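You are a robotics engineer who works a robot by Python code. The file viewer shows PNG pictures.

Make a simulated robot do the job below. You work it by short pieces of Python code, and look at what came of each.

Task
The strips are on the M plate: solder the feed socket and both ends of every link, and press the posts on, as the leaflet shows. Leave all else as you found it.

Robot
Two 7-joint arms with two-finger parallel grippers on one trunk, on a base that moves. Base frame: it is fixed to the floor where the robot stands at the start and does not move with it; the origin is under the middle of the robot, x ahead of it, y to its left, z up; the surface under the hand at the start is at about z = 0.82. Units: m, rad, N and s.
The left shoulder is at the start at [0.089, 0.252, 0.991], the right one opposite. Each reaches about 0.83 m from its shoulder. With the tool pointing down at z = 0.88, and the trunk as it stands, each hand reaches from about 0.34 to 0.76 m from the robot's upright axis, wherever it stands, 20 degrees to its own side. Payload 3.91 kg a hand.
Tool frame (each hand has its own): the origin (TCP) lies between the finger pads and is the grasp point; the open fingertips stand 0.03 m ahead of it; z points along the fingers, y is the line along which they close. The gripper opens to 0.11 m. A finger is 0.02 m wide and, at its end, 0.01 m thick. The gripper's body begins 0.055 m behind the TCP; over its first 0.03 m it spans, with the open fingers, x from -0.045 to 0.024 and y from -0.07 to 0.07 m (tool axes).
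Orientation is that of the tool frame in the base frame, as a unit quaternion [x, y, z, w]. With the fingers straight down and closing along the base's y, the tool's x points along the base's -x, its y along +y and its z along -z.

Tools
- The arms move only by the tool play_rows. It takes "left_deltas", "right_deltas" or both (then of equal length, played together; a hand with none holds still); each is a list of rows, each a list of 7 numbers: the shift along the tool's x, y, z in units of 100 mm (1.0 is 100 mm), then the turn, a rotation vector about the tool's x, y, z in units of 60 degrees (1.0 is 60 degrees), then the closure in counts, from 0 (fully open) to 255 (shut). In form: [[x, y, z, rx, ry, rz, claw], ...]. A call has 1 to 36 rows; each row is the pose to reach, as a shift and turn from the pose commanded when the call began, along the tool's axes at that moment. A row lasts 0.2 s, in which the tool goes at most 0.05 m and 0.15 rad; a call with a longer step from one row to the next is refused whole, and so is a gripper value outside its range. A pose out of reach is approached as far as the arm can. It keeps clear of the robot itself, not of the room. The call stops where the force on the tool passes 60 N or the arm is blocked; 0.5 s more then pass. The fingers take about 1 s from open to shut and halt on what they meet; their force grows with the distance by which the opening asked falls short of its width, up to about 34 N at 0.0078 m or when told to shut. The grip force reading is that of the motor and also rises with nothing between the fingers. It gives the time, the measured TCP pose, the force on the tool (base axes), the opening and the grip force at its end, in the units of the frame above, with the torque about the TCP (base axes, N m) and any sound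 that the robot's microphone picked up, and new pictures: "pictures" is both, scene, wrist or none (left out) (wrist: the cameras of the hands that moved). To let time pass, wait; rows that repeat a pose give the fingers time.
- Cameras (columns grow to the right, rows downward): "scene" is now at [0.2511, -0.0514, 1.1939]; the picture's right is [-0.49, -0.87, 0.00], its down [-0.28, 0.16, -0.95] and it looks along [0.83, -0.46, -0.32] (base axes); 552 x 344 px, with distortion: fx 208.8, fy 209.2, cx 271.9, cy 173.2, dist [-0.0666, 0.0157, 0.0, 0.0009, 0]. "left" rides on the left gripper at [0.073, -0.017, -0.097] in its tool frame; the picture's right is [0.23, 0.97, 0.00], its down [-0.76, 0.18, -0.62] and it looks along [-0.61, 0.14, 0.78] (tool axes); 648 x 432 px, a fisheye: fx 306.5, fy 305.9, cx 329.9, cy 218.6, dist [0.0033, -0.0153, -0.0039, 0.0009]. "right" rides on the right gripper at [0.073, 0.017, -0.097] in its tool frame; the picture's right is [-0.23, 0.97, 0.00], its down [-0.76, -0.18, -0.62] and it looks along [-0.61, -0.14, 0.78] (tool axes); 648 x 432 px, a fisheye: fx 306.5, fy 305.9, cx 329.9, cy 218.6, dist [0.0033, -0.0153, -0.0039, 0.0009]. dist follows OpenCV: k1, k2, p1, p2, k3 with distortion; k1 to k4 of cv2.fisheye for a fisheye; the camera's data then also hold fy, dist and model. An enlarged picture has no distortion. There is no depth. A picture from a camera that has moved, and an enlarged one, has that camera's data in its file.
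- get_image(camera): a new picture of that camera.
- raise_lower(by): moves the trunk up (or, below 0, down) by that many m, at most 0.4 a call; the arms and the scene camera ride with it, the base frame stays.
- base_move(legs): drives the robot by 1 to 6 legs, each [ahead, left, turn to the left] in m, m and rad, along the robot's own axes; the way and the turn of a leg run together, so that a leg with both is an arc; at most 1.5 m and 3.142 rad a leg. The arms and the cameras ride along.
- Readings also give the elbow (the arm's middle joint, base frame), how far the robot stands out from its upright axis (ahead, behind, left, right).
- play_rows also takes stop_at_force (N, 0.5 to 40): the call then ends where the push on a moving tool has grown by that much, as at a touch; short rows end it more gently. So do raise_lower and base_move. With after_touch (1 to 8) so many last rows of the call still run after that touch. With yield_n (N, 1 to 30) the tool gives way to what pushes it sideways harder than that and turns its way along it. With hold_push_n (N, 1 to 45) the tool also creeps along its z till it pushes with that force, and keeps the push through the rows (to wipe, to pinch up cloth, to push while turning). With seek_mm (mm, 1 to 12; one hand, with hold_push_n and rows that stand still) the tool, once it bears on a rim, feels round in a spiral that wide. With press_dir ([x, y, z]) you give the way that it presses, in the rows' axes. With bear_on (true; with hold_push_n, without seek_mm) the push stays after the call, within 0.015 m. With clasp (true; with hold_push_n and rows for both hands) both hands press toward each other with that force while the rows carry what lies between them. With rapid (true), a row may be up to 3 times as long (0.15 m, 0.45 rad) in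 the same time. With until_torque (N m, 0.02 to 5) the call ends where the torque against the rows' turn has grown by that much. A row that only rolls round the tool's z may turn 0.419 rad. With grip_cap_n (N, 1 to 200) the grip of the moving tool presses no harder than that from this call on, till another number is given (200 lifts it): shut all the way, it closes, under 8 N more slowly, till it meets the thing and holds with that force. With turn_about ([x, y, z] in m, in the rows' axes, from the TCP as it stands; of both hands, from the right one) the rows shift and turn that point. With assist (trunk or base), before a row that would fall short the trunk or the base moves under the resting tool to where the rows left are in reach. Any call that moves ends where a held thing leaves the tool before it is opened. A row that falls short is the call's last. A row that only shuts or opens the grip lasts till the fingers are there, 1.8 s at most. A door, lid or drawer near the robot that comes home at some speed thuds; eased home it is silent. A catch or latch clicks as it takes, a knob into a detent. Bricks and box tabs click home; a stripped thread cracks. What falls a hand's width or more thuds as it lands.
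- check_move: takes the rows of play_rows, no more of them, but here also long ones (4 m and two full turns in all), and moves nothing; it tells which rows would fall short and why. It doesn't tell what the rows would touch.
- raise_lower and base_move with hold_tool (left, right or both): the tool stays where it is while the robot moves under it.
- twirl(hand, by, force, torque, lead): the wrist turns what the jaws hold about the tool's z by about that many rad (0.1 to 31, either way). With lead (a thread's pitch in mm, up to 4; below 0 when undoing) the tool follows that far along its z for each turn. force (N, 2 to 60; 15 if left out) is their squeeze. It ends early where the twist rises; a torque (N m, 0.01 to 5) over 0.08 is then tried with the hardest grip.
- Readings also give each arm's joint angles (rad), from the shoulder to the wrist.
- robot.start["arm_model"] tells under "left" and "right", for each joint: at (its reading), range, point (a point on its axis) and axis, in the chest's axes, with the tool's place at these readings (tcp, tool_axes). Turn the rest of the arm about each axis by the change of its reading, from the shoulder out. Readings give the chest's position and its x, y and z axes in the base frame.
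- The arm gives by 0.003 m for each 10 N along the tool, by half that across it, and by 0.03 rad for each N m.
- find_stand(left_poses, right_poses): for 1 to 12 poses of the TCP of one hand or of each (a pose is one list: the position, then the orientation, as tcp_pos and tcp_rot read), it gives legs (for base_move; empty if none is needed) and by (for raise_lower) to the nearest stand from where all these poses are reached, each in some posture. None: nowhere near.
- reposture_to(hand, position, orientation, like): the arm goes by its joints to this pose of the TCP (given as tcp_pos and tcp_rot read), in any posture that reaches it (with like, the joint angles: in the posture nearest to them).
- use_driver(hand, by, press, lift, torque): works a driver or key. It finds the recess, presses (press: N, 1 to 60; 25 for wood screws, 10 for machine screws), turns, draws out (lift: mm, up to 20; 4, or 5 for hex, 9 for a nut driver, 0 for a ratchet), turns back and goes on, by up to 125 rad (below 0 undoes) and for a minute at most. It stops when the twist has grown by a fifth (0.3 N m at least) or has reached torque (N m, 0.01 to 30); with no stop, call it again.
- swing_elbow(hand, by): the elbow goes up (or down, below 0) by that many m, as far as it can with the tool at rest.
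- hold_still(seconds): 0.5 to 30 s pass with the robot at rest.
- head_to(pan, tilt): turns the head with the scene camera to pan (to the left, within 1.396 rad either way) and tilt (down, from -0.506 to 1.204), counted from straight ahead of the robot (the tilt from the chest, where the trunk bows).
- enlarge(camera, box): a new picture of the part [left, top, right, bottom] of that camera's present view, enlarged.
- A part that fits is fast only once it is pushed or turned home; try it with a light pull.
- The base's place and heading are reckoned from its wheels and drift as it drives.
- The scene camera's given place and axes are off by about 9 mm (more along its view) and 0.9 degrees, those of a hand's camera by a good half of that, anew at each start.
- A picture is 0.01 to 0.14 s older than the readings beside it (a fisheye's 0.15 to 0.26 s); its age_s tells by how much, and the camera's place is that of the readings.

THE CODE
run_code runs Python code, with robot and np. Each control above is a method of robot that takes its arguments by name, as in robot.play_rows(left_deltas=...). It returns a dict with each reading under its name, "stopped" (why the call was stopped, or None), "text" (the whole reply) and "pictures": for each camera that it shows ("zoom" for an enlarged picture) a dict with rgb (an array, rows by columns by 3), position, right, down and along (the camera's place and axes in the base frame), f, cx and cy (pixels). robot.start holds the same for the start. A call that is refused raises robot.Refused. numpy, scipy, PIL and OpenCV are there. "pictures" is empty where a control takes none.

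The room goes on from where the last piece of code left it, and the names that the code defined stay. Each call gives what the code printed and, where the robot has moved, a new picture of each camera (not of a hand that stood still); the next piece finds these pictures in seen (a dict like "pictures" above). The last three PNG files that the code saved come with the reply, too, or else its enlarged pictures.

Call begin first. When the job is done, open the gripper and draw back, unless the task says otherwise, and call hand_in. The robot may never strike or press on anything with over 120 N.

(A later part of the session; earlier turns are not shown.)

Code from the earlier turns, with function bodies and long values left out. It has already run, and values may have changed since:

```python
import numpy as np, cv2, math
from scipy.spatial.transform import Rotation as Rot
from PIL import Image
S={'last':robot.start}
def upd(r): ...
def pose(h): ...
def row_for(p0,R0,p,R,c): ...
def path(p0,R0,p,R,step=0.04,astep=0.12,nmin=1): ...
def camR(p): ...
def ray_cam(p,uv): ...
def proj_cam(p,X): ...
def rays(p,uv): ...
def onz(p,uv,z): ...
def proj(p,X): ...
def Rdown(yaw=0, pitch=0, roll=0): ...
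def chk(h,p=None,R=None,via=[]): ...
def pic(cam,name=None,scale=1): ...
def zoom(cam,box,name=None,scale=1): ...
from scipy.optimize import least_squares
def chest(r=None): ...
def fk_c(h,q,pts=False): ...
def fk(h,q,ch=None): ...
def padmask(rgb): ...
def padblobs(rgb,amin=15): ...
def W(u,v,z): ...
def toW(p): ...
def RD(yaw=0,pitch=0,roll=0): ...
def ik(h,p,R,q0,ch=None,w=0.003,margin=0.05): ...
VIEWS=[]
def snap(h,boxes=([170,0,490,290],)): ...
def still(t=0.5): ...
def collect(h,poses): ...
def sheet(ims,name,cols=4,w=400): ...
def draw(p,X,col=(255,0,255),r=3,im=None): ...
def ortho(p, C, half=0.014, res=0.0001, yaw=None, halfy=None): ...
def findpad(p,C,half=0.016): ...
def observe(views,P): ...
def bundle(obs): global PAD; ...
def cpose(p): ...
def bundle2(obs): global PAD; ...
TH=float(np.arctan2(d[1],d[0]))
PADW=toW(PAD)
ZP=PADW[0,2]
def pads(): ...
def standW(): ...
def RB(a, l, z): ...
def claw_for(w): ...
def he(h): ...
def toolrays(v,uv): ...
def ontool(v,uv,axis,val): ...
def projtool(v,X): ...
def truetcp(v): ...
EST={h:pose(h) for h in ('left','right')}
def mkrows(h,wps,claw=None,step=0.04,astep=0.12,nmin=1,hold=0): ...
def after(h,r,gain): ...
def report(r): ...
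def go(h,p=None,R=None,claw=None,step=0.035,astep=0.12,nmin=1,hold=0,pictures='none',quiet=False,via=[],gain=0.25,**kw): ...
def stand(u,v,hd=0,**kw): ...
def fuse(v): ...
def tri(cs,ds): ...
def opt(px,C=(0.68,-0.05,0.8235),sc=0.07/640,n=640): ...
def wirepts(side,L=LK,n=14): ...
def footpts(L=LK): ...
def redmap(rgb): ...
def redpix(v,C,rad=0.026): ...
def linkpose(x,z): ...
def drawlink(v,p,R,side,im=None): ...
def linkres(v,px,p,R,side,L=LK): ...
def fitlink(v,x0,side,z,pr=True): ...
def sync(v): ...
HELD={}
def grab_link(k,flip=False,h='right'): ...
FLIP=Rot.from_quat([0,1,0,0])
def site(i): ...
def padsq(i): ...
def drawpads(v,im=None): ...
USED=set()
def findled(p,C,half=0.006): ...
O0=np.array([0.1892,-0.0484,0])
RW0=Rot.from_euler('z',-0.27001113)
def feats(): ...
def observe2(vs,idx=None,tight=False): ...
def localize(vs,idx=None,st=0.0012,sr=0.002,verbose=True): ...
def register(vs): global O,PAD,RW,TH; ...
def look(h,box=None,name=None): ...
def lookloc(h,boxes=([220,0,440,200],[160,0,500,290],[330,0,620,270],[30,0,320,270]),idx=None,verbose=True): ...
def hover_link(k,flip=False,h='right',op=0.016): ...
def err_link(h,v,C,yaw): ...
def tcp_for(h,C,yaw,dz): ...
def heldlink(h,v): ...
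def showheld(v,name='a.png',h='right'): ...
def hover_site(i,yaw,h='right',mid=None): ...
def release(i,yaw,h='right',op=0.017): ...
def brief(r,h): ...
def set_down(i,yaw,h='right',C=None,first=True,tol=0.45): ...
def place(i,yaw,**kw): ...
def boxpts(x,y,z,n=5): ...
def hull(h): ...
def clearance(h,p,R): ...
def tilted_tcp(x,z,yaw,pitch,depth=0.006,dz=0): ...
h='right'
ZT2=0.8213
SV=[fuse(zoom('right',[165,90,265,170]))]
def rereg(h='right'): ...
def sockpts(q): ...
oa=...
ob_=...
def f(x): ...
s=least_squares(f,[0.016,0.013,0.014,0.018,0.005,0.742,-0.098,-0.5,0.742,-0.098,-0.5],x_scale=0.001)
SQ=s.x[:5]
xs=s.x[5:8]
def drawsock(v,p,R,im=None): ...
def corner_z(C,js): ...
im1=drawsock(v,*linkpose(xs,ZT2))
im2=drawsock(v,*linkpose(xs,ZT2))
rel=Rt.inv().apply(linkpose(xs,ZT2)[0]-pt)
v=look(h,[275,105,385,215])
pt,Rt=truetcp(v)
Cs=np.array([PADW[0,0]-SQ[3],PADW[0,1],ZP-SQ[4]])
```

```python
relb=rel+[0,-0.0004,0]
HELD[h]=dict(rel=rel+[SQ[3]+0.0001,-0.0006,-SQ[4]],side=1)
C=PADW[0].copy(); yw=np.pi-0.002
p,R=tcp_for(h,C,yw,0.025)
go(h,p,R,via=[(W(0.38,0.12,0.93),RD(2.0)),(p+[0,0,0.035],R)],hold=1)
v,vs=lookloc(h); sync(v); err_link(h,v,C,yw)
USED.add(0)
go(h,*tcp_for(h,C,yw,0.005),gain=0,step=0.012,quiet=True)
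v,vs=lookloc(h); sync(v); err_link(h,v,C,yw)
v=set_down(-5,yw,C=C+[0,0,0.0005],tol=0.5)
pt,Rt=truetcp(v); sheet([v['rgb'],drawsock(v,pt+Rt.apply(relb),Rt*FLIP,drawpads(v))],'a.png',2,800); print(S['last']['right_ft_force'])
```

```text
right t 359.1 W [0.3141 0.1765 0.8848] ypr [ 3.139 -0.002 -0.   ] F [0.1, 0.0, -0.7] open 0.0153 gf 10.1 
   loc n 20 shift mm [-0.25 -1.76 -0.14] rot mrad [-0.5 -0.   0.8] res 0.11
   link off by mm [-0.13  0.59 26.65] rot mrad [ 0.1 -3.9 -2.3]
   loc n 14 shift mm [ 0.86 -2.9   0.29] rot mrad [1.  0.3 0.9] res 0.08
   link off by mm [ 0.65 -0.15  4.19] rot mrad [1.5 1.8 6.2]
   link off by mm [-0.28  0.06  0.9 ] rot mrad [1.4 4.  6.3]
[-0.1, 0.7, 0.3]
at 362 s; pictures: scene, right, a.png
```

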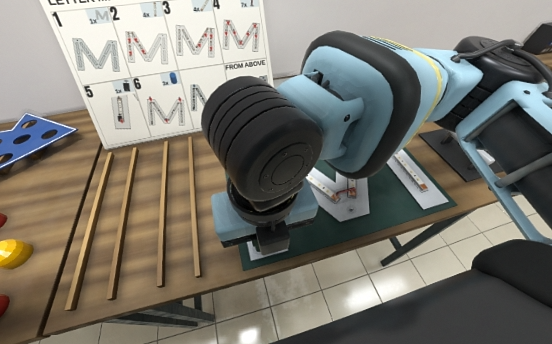

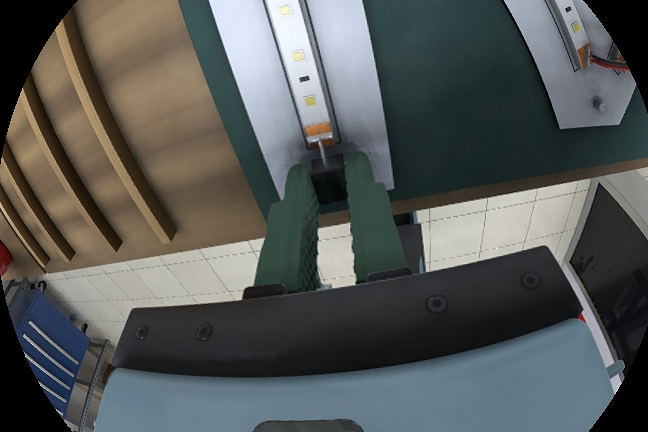

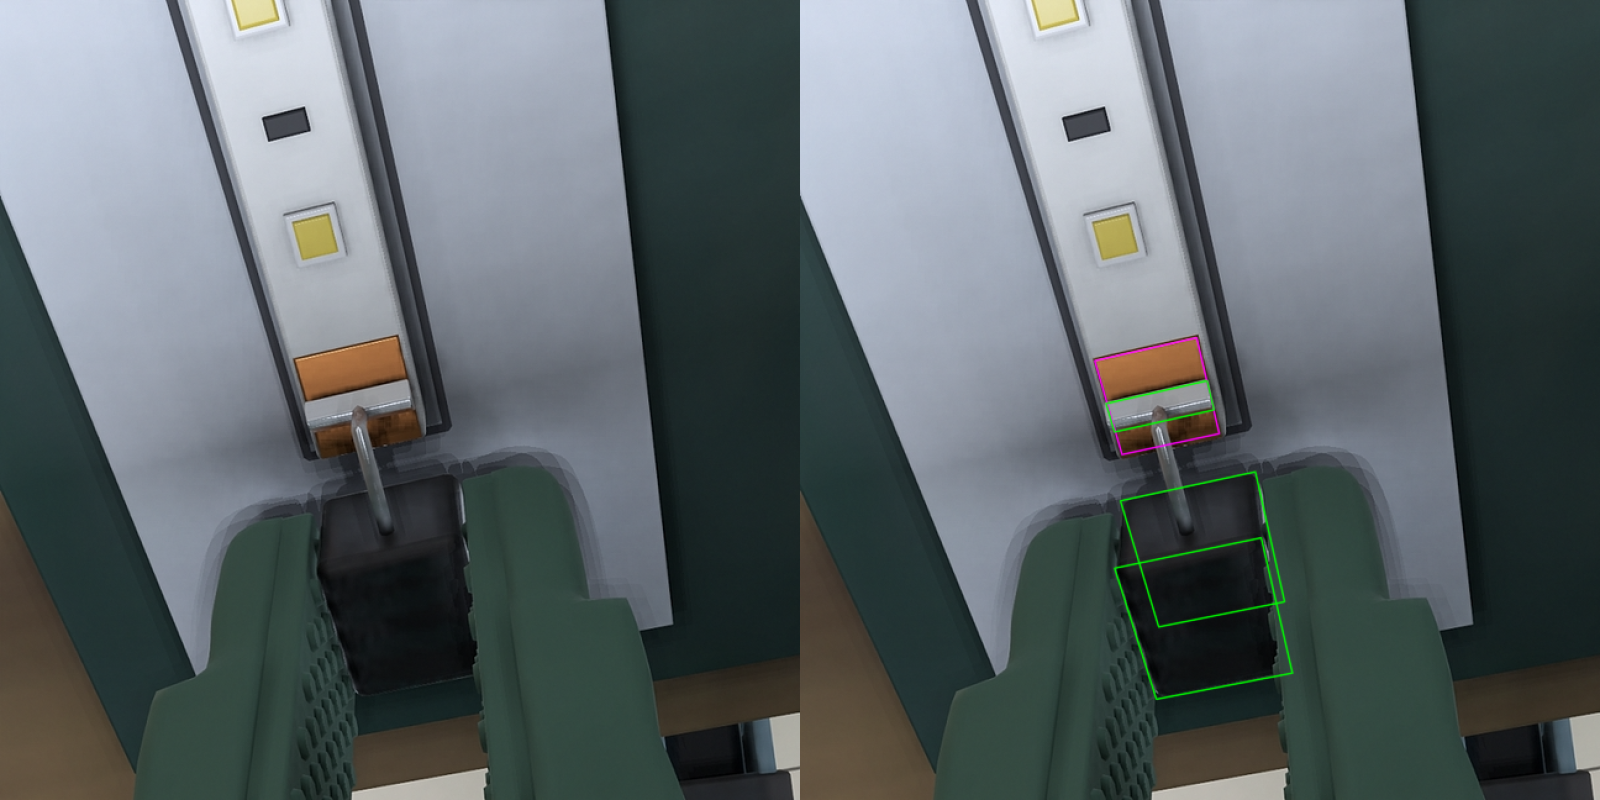

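```python
r=go(h,EST[h][0]-[0,0,0.0025],gain=0,step=0.0005,stop_at_force=2.0,hold=2)
v0,vs=lookloc(h); err_link(h,v0,C,yw)
go(h,claw=claw_for(0.03),hold=3,gain=0,quiet=True)
go(h,EST[h][0]+[0,0,0.025],step=0.008,gain=0,quiet=True)
v,vs=lookloc(h); sync(v)
im=drawsock(v,W(*Cs),Rot.from_euler('z',TH+np.pi),drawpads(v))
go(h,W(0.34,0.17,0.92),RD(1.6),via=[(EST[h][0]+[0,0,0.035],None)],quiet=True)
v2,vs=lookloc(h); u=proj(pic(h),W(0.328,0.175,0.83))[0]; z=zoom(h,[u[0]-54,u[1]-54,u[0]+54,u[1]+54])
ps=pic('scene'); u=proj(ps,W(0.328,0.175,0.83))[0]
sheet([v['rgb'],im,z['rgb']],'a.png',3,640)
```

```text
right t 363.7 W [0.3154 0.1749 0.8576] ypr [-3.139  0.004 -0.001] F [0.2, 0.7, -0.2] open 0.0153 gf 10.2 STOP
   >> stopped in row 6 (right hand): the force on the tool changed by as much as was asked; the commanded pose now lies on the row's line, as far along as the tool got
   loc n 14 shift mm [ 0.47 -2.17  0.3 ] rot mrad [-0.3 -0.3 -0.2] res 0.08
   link off by mm [0.26 0.03 0.01] rot mrad [1.5 3.8 6.2]
   loc n 18 shift mm [ 0.09 -1.63  1.1 ] rot mrad [ 1.1 -0.4  0.3] res 0.08
   loc n 29 shift mm [-0.63 -1.41  0.03] rot mrad [-0.6  0.4 -0. ] res 0.13
at 371 s; pictures: scene, right, a.png
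```

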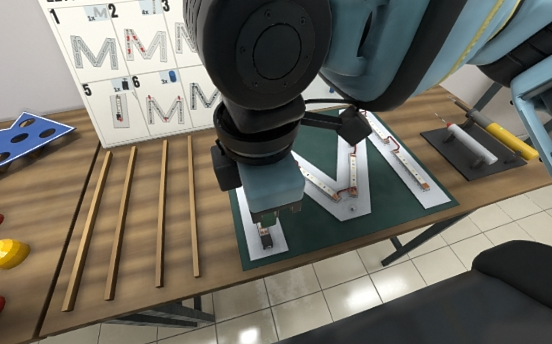

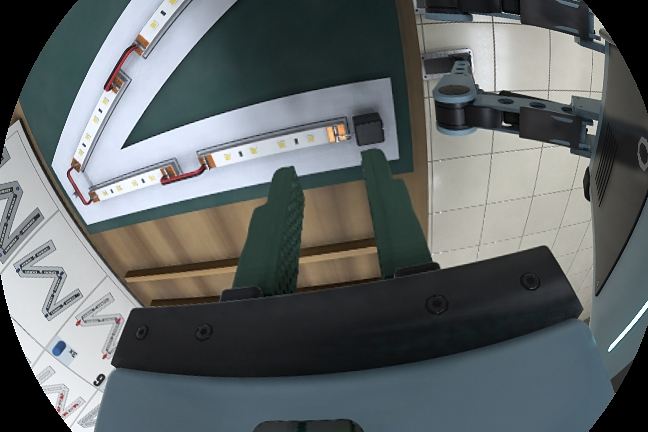

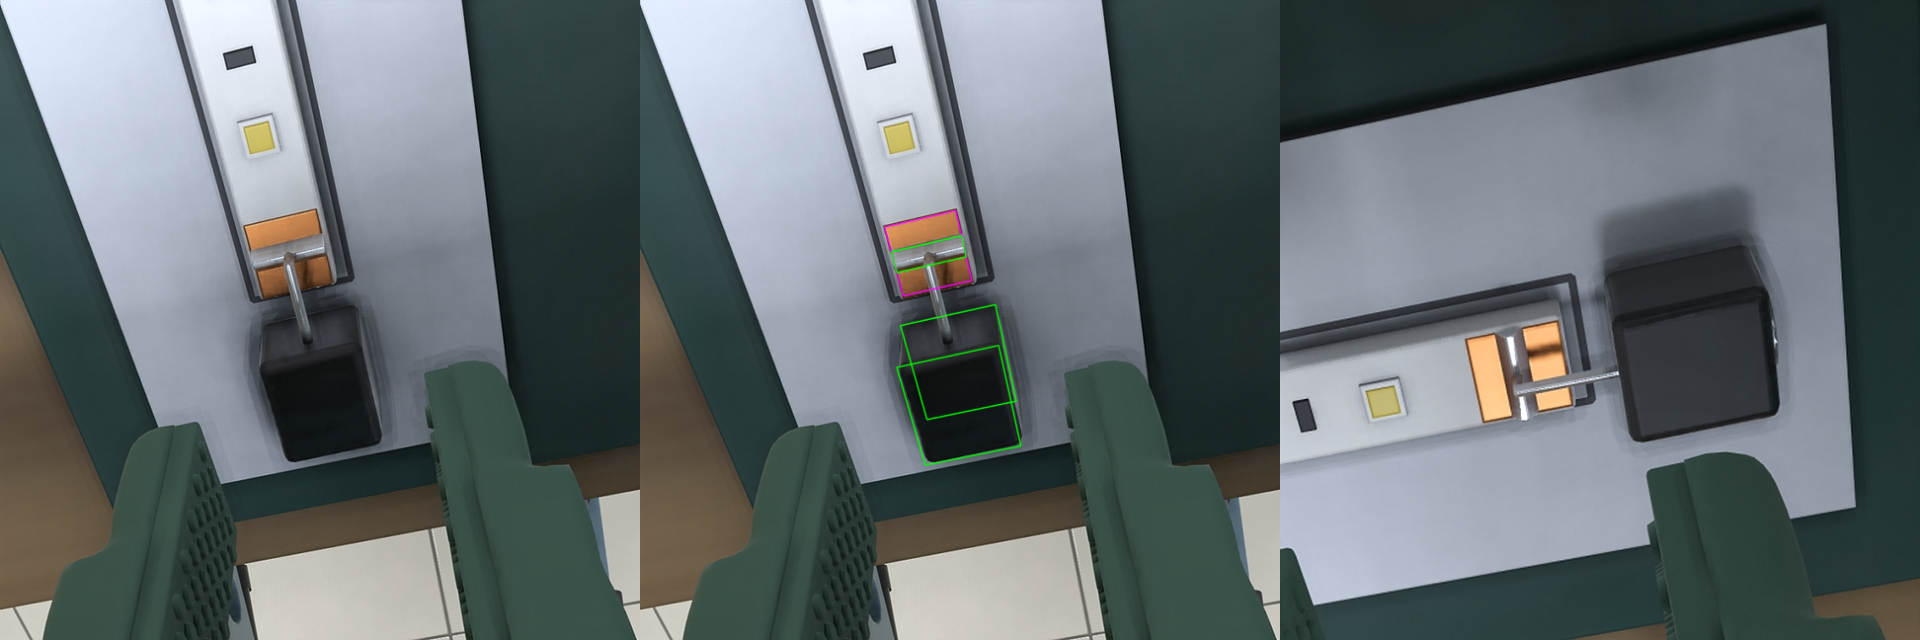

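```python
go(h,W(0.42,-0.03,1.0),RD(0.2,0.1),claw=0,via=[(W(0.36,0.15,0.96),None)])
r=stand(-0.04,-0.12); 
r=robot.head_to(pan=-0.3,tilt=0.9); upd(r)
go(h,W(0.42,-0.24,0.99),RD(0.0,0.0)); rereg()
KV=[]
for p,R in [(W(0.40,-0.35,0.98),RD(0,0)),(W(0.44,-0.42,0.97),RD(1.2,0.1)),(W(0.45,-0.28,0.97),RD(-1.1,0.1))]:
    c=chk(h,p,R); print(c[:100])
    if 'every' in c:
        go(h,p,R); KV.append(look(h,[150,0,510,290]))
for i,v in enumerate(KV): Image.fromarray(v['rgb']).resize((1296,1296),Image.LANCZOS).save('abc'[i]+'.png')
```

```text
right t 374.2 W [ 0.4192 -0.029   0.9994] ypr [0.203 0.104 0.004] F [0.3, -0.4, 0.6] open 0.1101 gf 0.0 
stand [-0.0437 -0.1235 -0.0123] None
right t 380.2 W [ 0.4194 -0.2391  0.9879] ypr [-0.001 -0.     0.   ] F [0.8, 0.1, 0.0] open 0.1101 gf 0.1 
too few landmarks 0
every row is in reach
right t 381.9 W [ 0.4003 -0.3506  0.9784] ypr [0.003 0.002 0.002] F [-1.2, -0.5, -0.1] open 0.1101 gf 0.0 
every row is in reach
right t 385.0 W [ 0.44   -0.4211  0.9695] ypr [1.202 0.097 0.001] F [0.5, 0.8, -0.2] open 0.1101 gf 0.0 
every row is in reach
right t 389.9 W [ 0.4495 -0.2812  0.9704] ypr [-1.099  0.103  0.001] F [0.0, -0.1, 0.6] open 0.1101 gf 0.1
at 390 s; pictures: scene, right, left, a.png, b.png, c.png
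```

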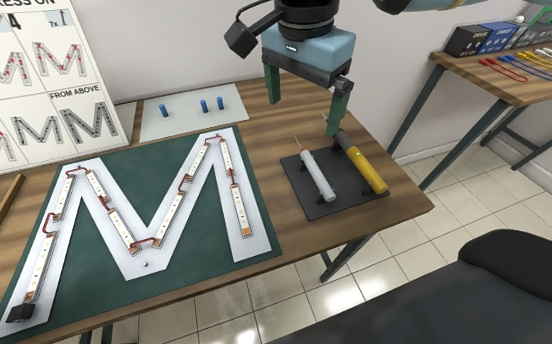

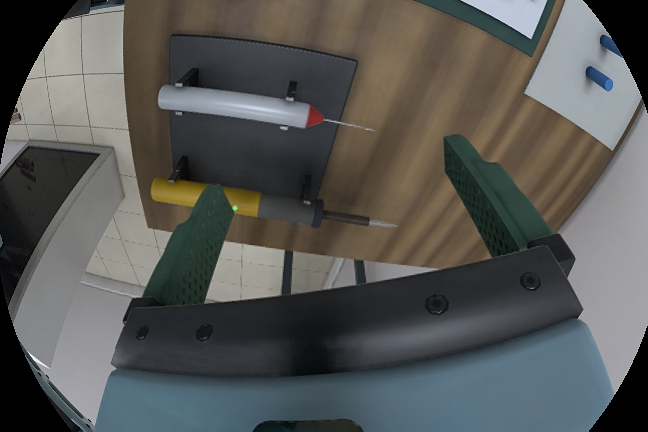

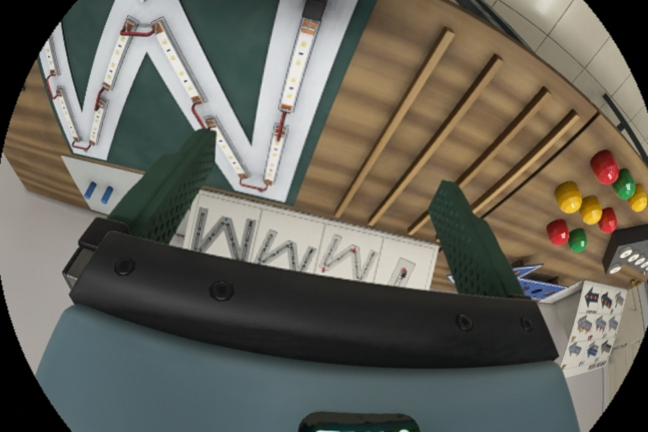

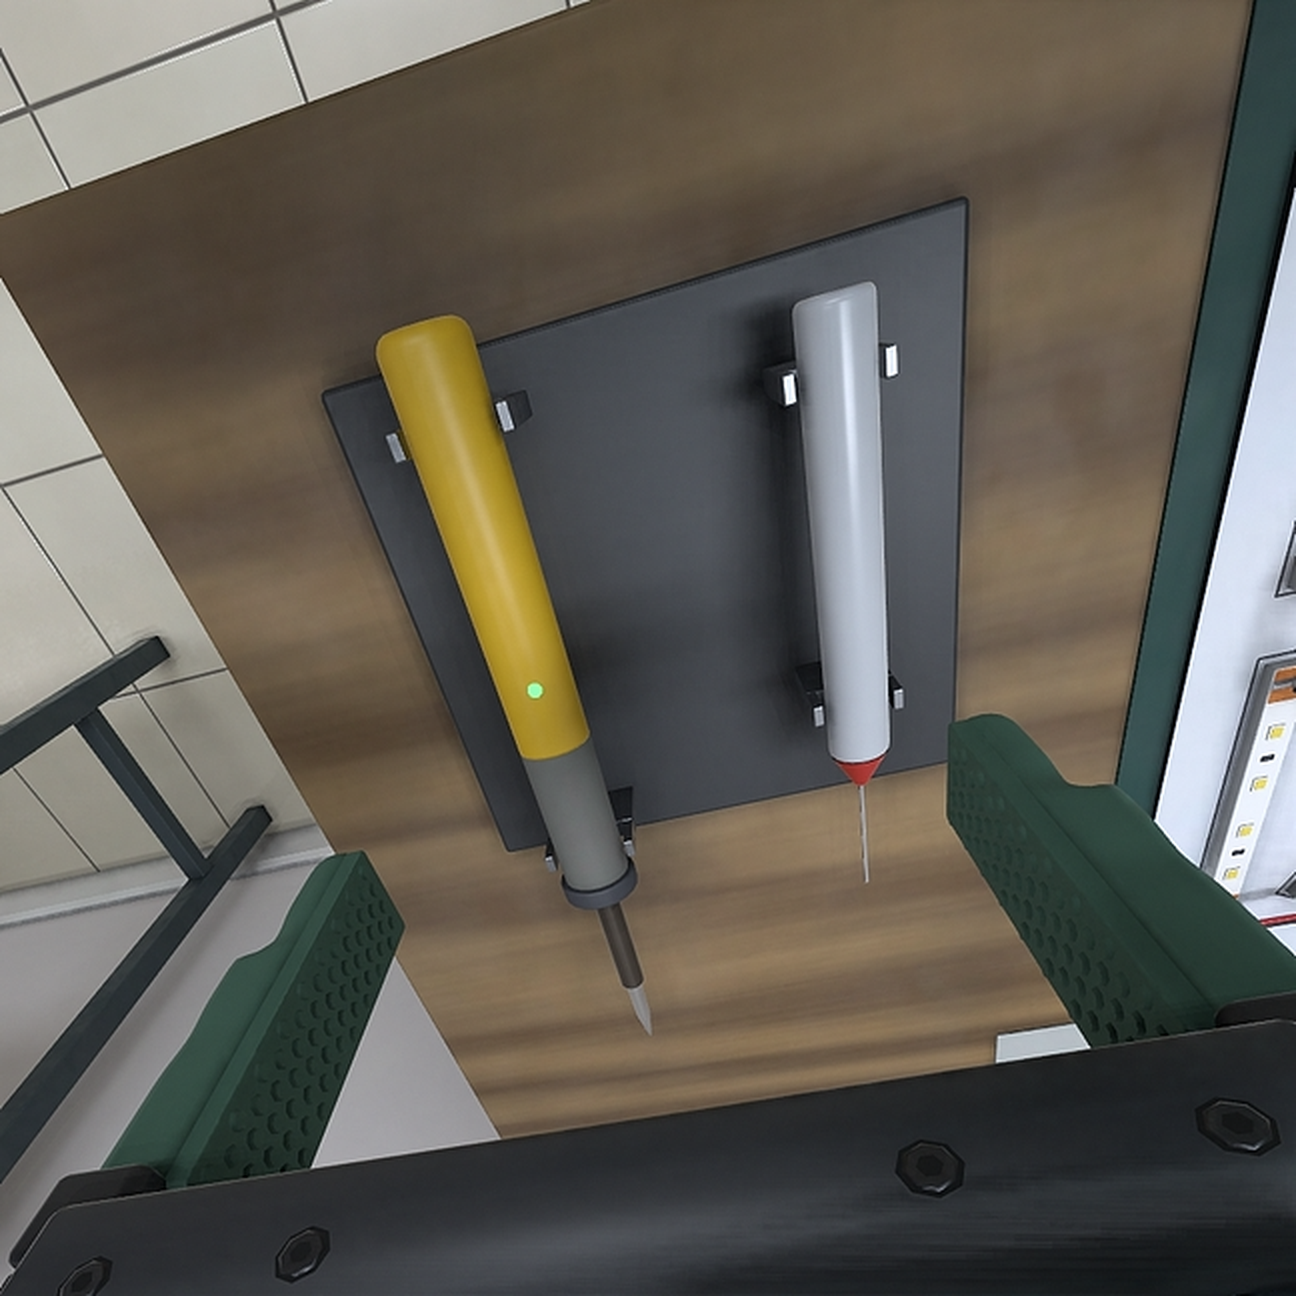

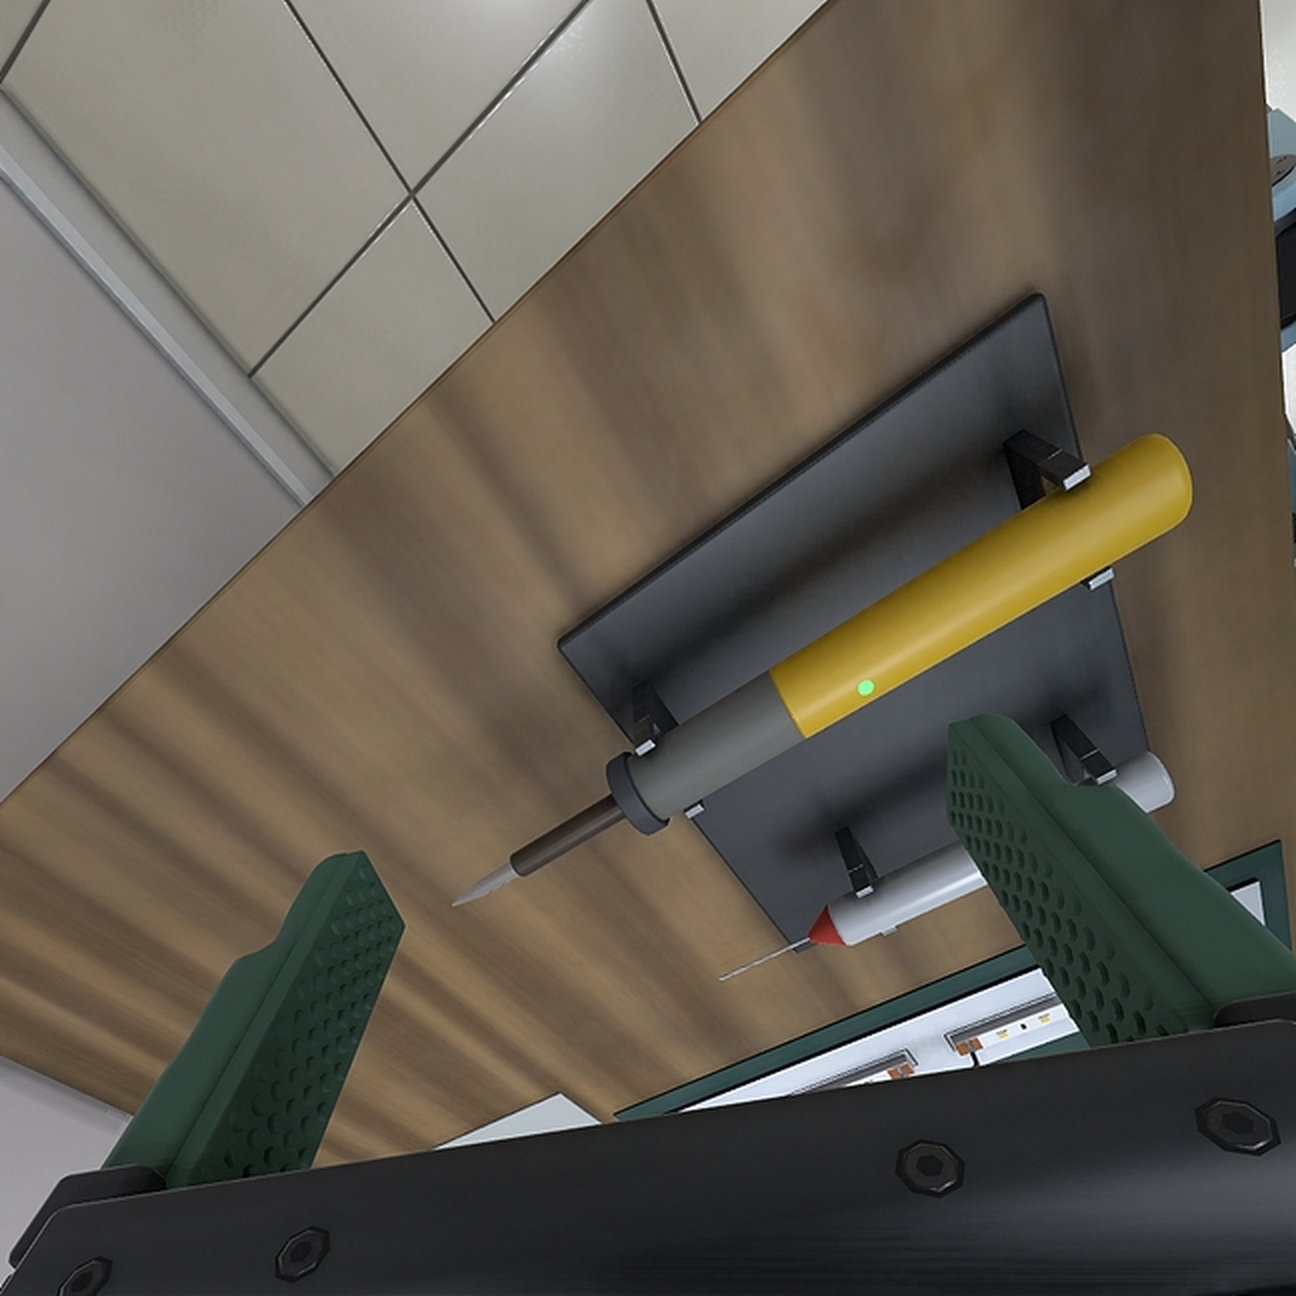

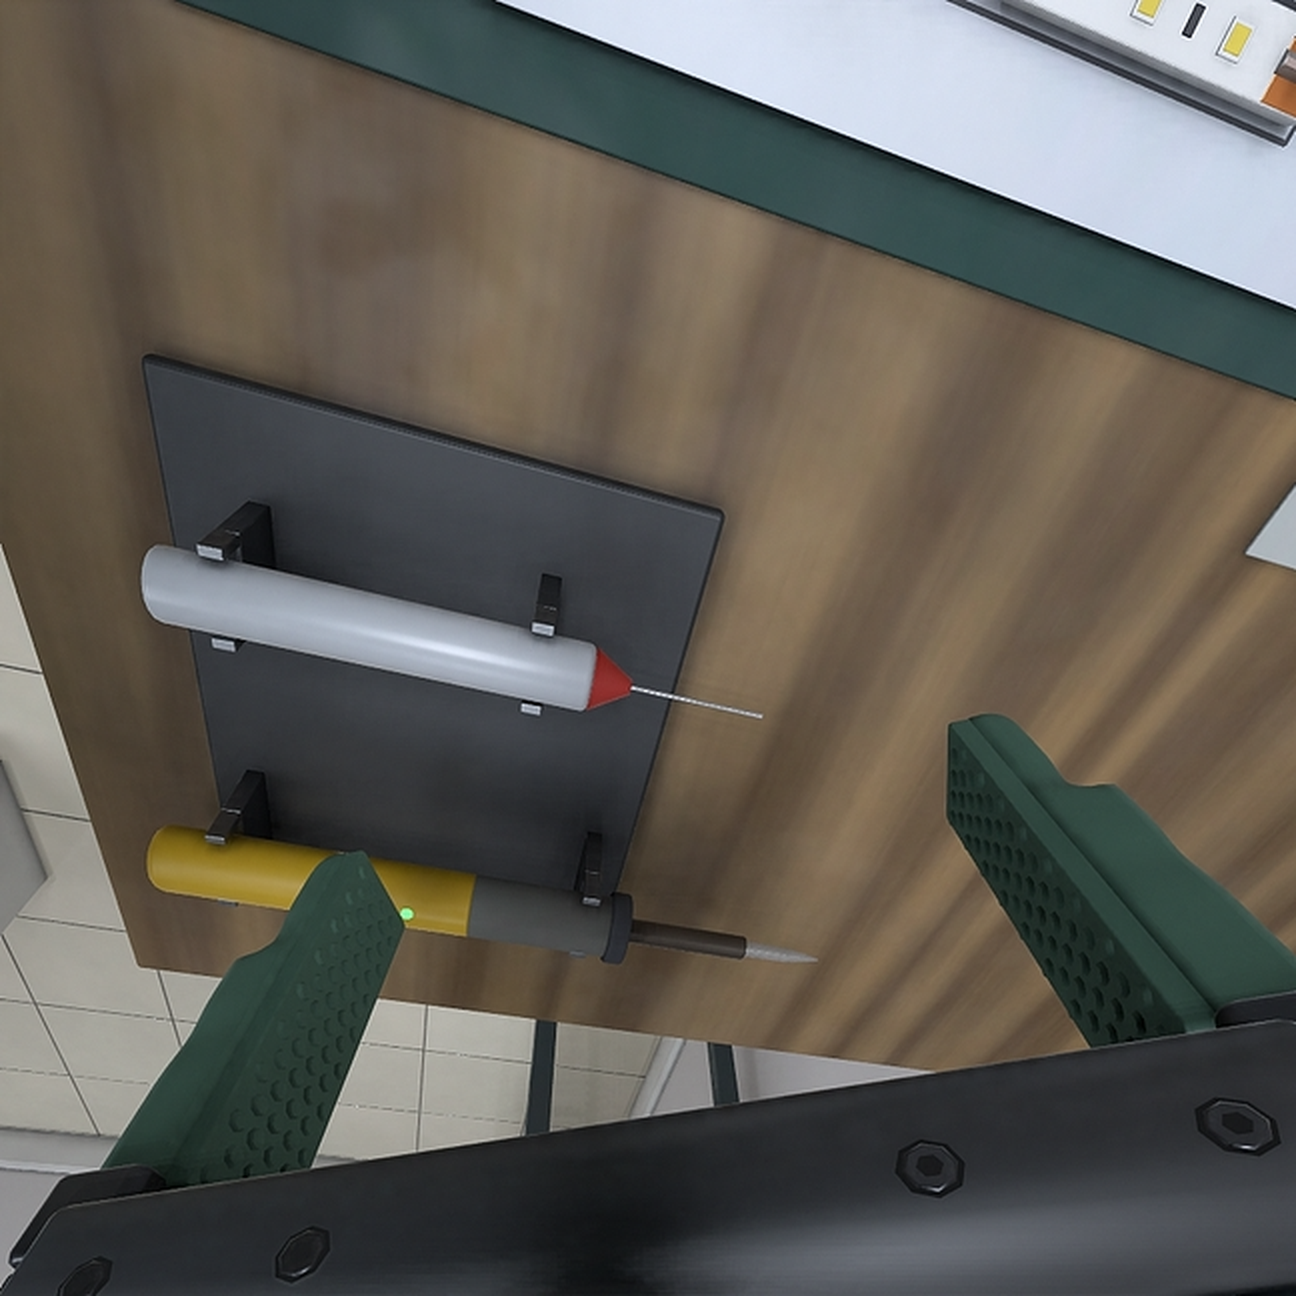

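```python
vs=[zoom('left',b) for b in ([220,0,380,160],[120,0,280,160],[30,20,190,180])]; register(vs)
pts={'iron tip':[(651,1035),(452,906),(818,960)],'iron tipbase':[(634,984),(517,866),(744,948)],'led':[(535,690),(866,687),(407,914)],
'wire tip':[(867,883),(720,980),(763,717)],'nozzle':[(861,784),(809,938),(632,688)],
'i rest rear L':[(505,415),(1100,581),(215,839)],'i rest rear R':[(394,447),(1077,478),None],'i rest front L':[(630,848),(694,812),(591,902)],'i rest front R':[(550,862),(644,748),(577,953)],
'p rest rear L':[(891,360),None,(210,551)],'p rest rear R':[(789,389),(1106,778),(224,645)],'p rest front L':[(898,698),(889,933),(543,629)],'p rest front R':[(818,715),(866,892),(531,709)],
'base c1':[(967,199),None,(145,356)],'base c2':[(323,394),(1041,294),None],'base c3':[(508,851),(558,643),None]}
TP={}
for k,pp in pts.items():
    rr=[rays(v,np.array(p)/2-0.25) for v,p in zip(KV,pp) if p]; X,e=tri([a[0] for a in rr],[a[1][0] for a in rr]); TP[k]=toW(X); print(k,toW(X),e)
zi=TP['iron tip'][2]; zp=TP['wire tip'][2]
print('iron sides',toW(onz(KV[0],np.array([(378,345),(470,322),(523,753),(589,737),(563,893),(636,872),(420,320)])/2,zi)))
print('pen sides',toW(onz(KV[0],np.array([(793,310),(877,290),(830,755),(889,750),(833,287)])/2,zp)))
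print('iron b',toW(onz(KV[1],np.array([(1187,468),(785,705),(640,790),(620,800)])/2,zi)))
```

```text
reg n 16 moved mm [-2.4 -4.   0. ] turn -0.0018 rms 0.23
reg n 28 moved mm [ 0.2 -0.2  0. ] turn 0.0015 rms 0.46
iron tip [ 0.5456 -0.3785  0.86  ] [0.58, 0.67, 0.38]
iron tipbase [ 0.5161 -0.3786  0.8599] [0.46, 0.49, 0.55]
led [ 0.3958 -0.3768  0.8704] [0.62, 0.48, 0.43]
wire tip [ 0.4906 -0.2889  0.8584] [0.34, 0.4, 0.25]
nozzle [ 0.452  -0.289   0.8581] [0.47, 0.54, 0.3]
i rest rear L [ 0.336  -0.3647  0.8628] [0.66, 0.8, 0.41]
i rest rear R [ 0.3358 -0.3919  0.8621] [0.49, 0.49]
i rest front L [ 0.4554 -0.365   0.8632] [0.76, 0.82, 0.49]
i rest front R [ 0.4554 -0.392   0.8621] [0.8, 1.15, 0.44]
p rest rear L [ 0.3456 -0.2774  0.8603] [0.21, 0.21]
p rest rear R [ 0.3461 -0.3003  0.8606] [0.64, 0.71, 0.29]
p rest front L [ 0.4256 -0.2773  0.8609] [0.9, 1.07, 0.24]
p rest front R [ 0.4253 -0.3004  0.8604] [0.63, 0.5, 0.22]
base c1 [ 0.3219 -0.2497  0.8235] [0.22, 0.22]
base c2 [ 0.3217 -0.4174  0.8211] [0.2, 0.2]
base c3 [ 0.4702 -0.4179  0.8219] [0.01, 0.01]
iron sides [[ 0.3172 -0.3879  0.86  ]
 [ 0.3181 -0.3666  0.86  ]
 [ 0.4166 -0.3883  0.86  ]
 [ 0.4163 -0.3675  0.86  ]
 [ 0.4693 -0.3918  0.86  ]
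 [ 0.4666 -0.3652  0.86  ]
 [ 0.3153 -0.3771  0.86  ]]
pen sides [[ 0.332  -0.2974  0.8584]
 [ 0.3328 -0.2793  0.8584]
 [ 0.4394 -0.2974  0.8584]
 [ 0.4419 -0.2797  0.8584]
 [ 0.3301 -0.2886  0.8584]]
iron b [[ 0.3139 -0.3779  0.86  ]
 [ 0.4171 -0.3788  0.86  ]
 [ 0.4664 -0.3793  0.86  ]
 [ 0.4735 -0.3799  0.86  ]]
at 390 s; pictures: 812_zoom.png, 813_zoom.png, 814_zoom.png
```

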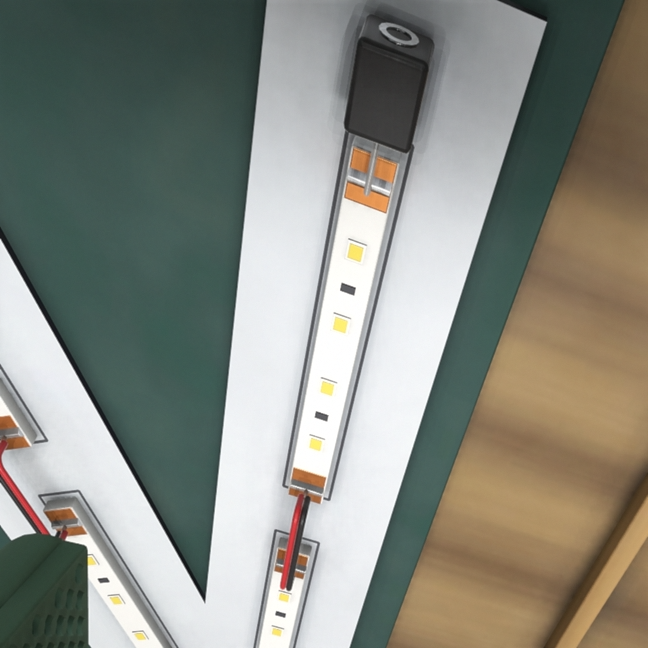

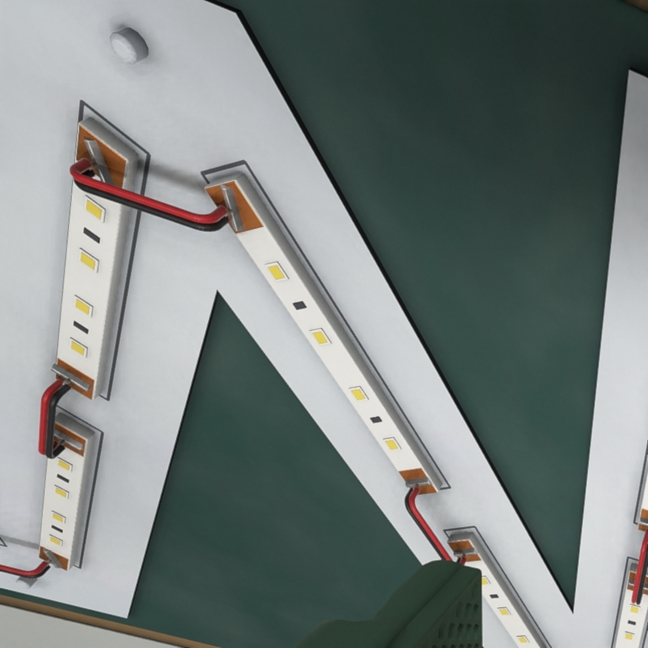

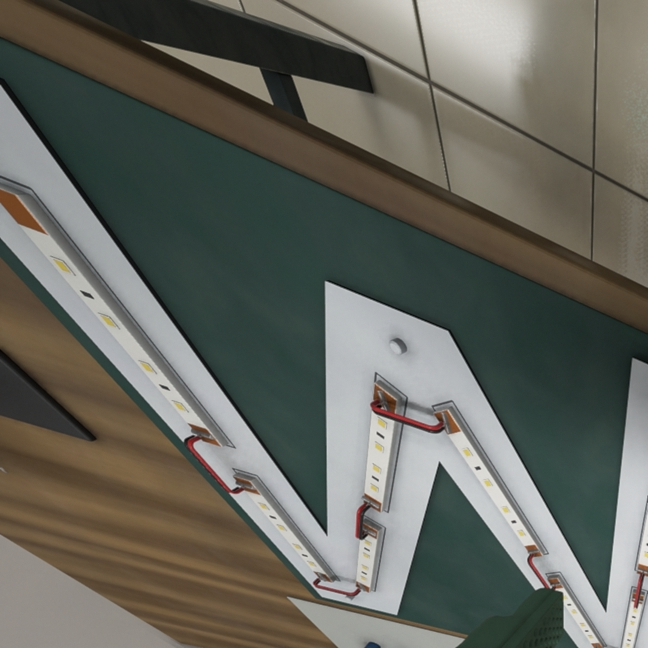

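```python
go(h,W(0.40,-0.42,1.02),RD(0,0.25))
r=robot.head_to(pan=-1.35,tilt=0.45); upd(r); ps=pic('scene','a.png',2)
PIT=np.radians(32)
def grasp_pose(u,v,z,dz=0,depth=0.012):
    R=RD(0,PIT); return W(u,v,z+dz)-R.apply([0,0,depth]),R
pl=grasp_pose(0.383,-0.2888,0.8583); pr_=grasp_pose(0.405,-0.378,0.86)
f7=lambda pr: pr[0].tolist()+pr[1].as_quat().tolist()
print(robot.find_stand(left_poses=[f7(pl)])['text']); print(robot.find_stand(right_poses=[f7(pr_)])['text'])
print(chk('left',*pl,[(pl[0]+[0,0,0.1],pl[1])])); print(chk('right',*pr_,[(pr_[0]+[0,0,0.1],pr_[1])]))
print(clearance('left',*pl))
```

```text
right t 392.8 W [ 0.3996 -0.4208  1.0187] ypr [0.001 0.251 0.002] F [0.0, 0.0, 0.3] open 0.1101 gf 0.0 
legs: []
by: 0.1
legs: []
by: 0.1
left hand would fall short: row 8, 9, 10, 11, 12, 13, 14, 15, 16 (row 8: the arm would meet the robot's body; short by 0.012 m and 0.0 rad; the last pose is in reach with the trunk moved by 0.1 m; with assist the robot looks for a place from which the rows are in reach)
every row is in reach
{'maxu': np.float64(0.3813), 'leaf': np.float64(0.3959), 'minz': np.float64(0.8797)}
at 394 s; pictures: scene, right, a.png
```

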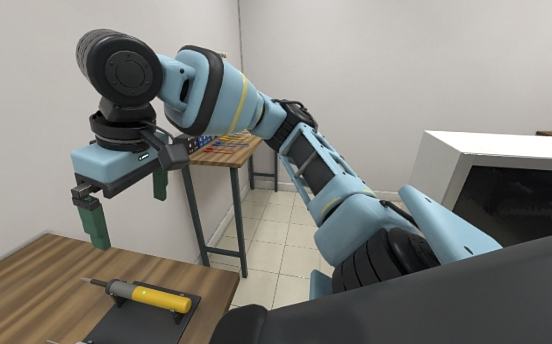

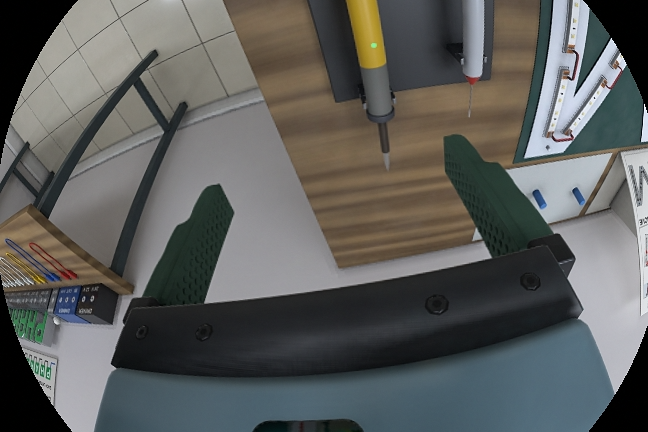

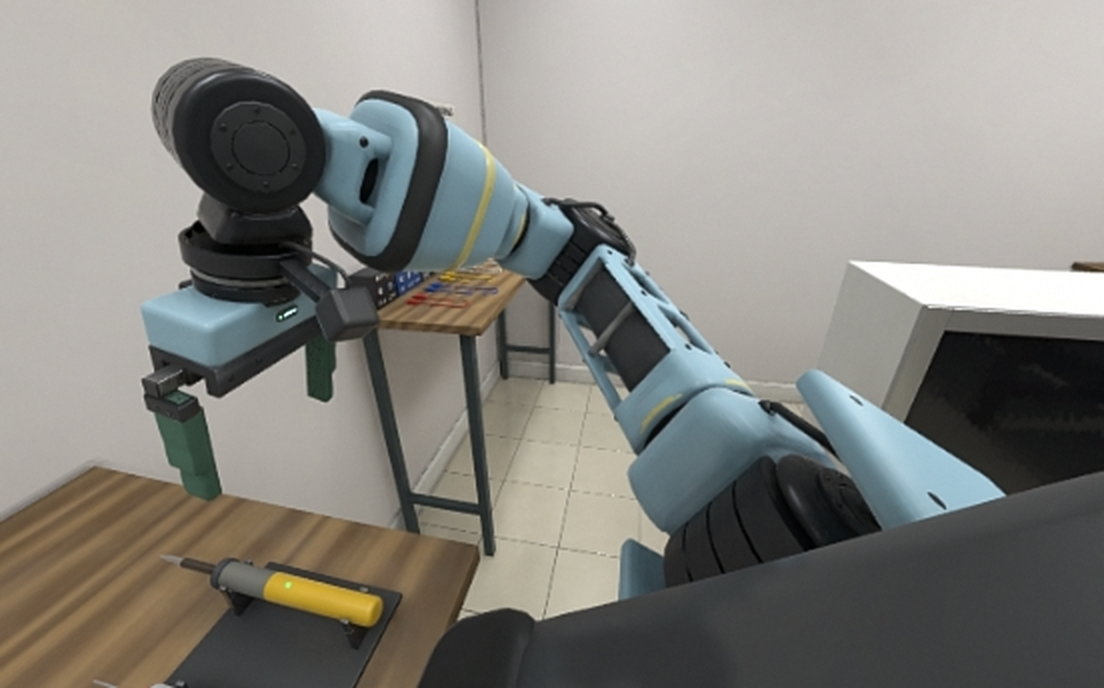

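```python
c1,d1=rays(ps,np.array([[921,305],[851,262]])/2)
r=robot.raise_lower(by=0.1); upd(r); print(r['text'])
for hh in EST: EST[hh]=pose(hh)
ps2=pic('scene','a.png',2)
for z in (0.9,1.0,1.05): print(z,toW(onz(ps,np.array([[921,305],[851,262]])/2,z)))
```

```text
t: 396.4
left_tcp_pos: [0.5572, 0.0641, 1.1103]
left_tcp_rot: [0.097, 0.98, -0.019, 0.172]
left_ft_force: [-0.2, 0.9, -0.4]
left_ft_torque: [0.02, 0.04, -0.03]
left_opening: 0.11
left_grasp_force: 0.1
left_joint angles: [2.155, 1.232, -0.799, 2.314, 1.829, -2.014, 1.171]
left_elbow: [0.4647, 0.3282, 1.1129]
right_tcp_pos: [0.4595, -0.5627, 1.1179]
right_tcp_rot: [0.137, 0.983, -0.019, 0.124]
right_ft_force: [-0.5, 0.1, 0.2]
right_ft_torque: [-0.02, -0.03, 0.0]
right_opening: 0.1101
right_grasp_force: 0.0
right_joint angles: [2.253, 1.009, -1.012, 2.019, 1.733, -2.014, 1.03]
right_elbow: [0.2287, -0.7277, 1.129]
trunk travel left (down, up): [-0.351, 0.163]
robot x, y, heading: [0.1146, -0.1532, -0.284]
stands out: [0.472, 0.306, 0.634, 0.597]
chest position: [0.1709, -0.1689, 1.0946]
chest axes: [[0.8259, -0.2355, -0.5123], [0.2742, 0.9617, 0.0], [0.4926, -0.1405, 0.8588]]
head pan, tilt: [-1.349, 0.449]
0.9 [[-0.4553 -1.1218  0.9   ]
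 [-0.464  -1.4656  0.9   ]]
1.0 [[-0.2507 -0.8098  1.    ]
 [-0.2564 -1.0353  1.    ]]
1.05 [[-0.1485 -0.6538  1.05  ]
 [-0.1527 -0.8202  1.05  ]]
at 396 s; pictures: scene, right, left, a.png
```

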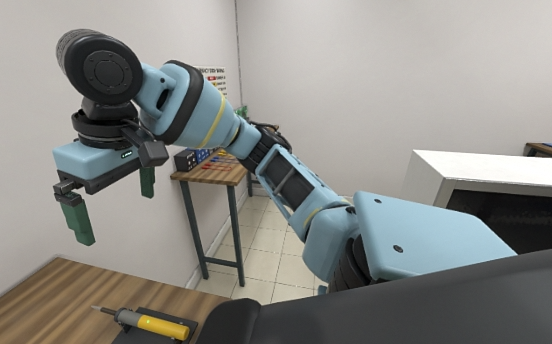

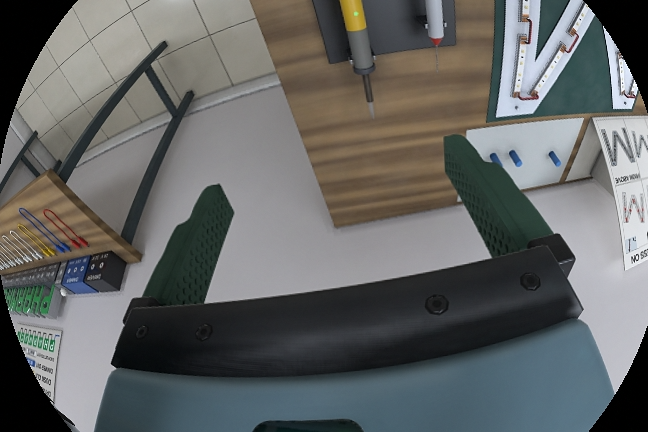

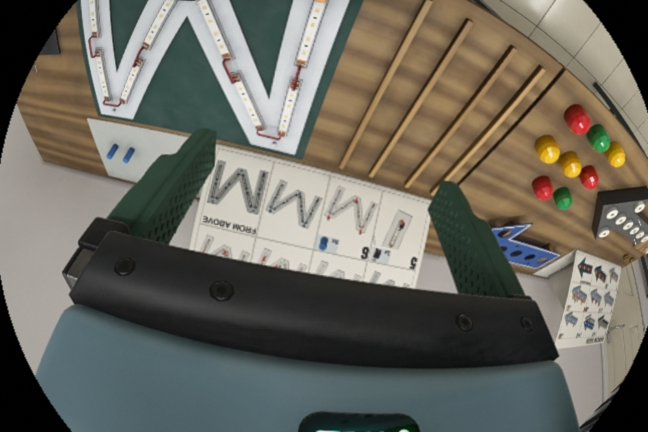

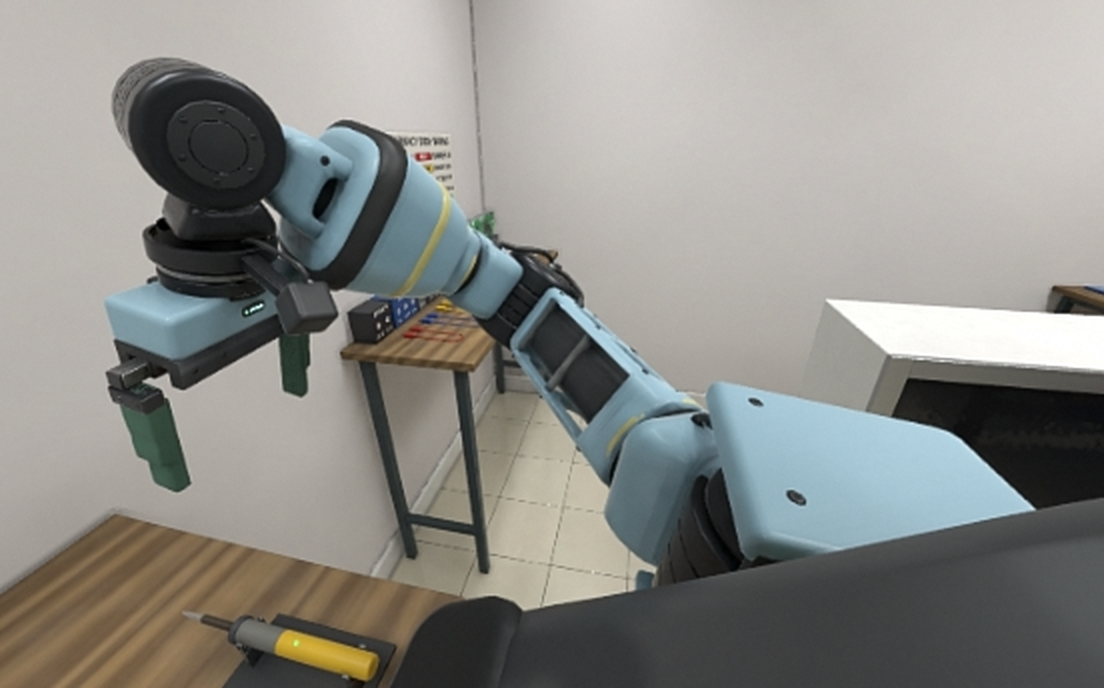

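```python
c2,d2=rays(ps2,np.array([[889,357],[827,300]])/2)
for k in range(2): X,e=tri([c1,c2],[d1[k],d2[k]]); print('cabinet',toW(X),e)
r=robot.head_to(pan=-0.3,tilt=0.95); upd(r)
go('right',W(0.42,-0.55,1.08),RD(-0.1,0.3))
pl=grasp_pose(0.383,-0.2888,0.8583)
via=[(W(0.40,-0.1,1.02),RD(0,0.45)),(pl[0]+[0,0,0.1],pl[1])]
print(chk('left',*pl,via))
```

```text
cabinet [-0.3544 -0.9618  0.9501] [3.43, 3.43]
cabinet [-0.3742 -1.2819  0.9431] [1.09, 1.09]
right t 399.4 W [ 0.4195 -0.5496  1.0813] ypr [-0.096  0.301  0.009] F [-0.6, -0.4, -0.3] open 0.1101 gf 0.0 
left hand would fall short: row 14 (row 14: the arm would meet the robot's body; short by 0.01 m and 0.0 rad; another posture of the arm reaches the last pose; with assist the robot looks for a place from which the rows are in reach)
at 399 s; pictures: scene, right
```

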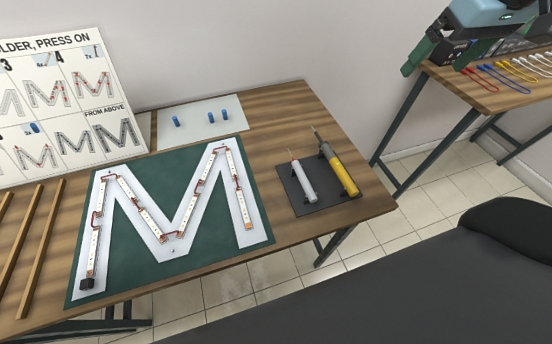

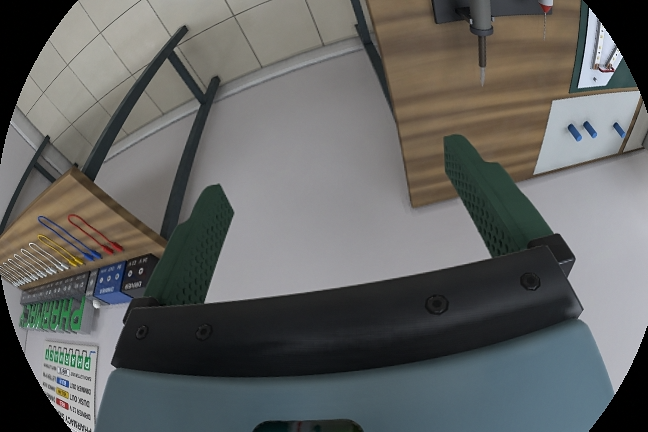

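```python
r=stand(-0.07,-0.24)
h='left'
p,R=grasp_pose(0.383,-0.2888,0.8583,dz=0.07)
print(chk('left',*pl,[(W(0.39,-0.15,1.02),RD(0,0.45)),(p,R)]))
go(h,W(0.39,-0.12,1.0),RD(0,0.3),claw=claw_for(0.04)); 
still(); vs=[zoom('left',b) for b in ([220,0,440,200],[330,0,560,230],[100,0,320,200])]; register(vs)
p,R=grasp_pose(0.383,-0.2888,0.8583,dz=0.07)
go(h,p,R,via=[(p+[0,0,0.04],R)])
v=look(h,[220,0,440,260]); 
def drawline(v,a,b,im=None,col=(0,255,0)):
    im=v['rgb'].copy() if im is None else im
    cv2.polylines(im,[(proj(v,np.linspace(a,b,20))*16).astype(np.int32)],False,col,1,cv2.LINE_AA,4); return im
im=drawline(v,W(0.36,-0.2888,0.8583),W(*TP['wire tip'])); draw(v,[W(*TP[k]) for k in TP],im=im)
Image.fromarray(im).resize((1296,1296),Image.LANCZOS).save('a.png')
```

```text
stand [-0.0651 -0.2447 -0.006 ] None
every row is in reach
left t 403.0 W [ 0.3905 -0.1177  1.0008] ypr [0.002 0.299 0.002] F [-0.1, -0.5, -0.6] open 0.0403 gf 0.1 
reg n 32 moved mm [-2.1 -1.9 -0. ] turn 0.0016 rms 0.12
reg n 34 moved mm [-0. -0.  0.] turn -0.0 rms 0.12
left t 405.2 W [ 0.3778 -0.2882  0.9395] ypr [ 0.003  0.553 -0.005] F [0.4, -0.2, 0.7] open 0.0403 gf 0.0
at 406 s; pictures: scene, right, left, a.png
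```

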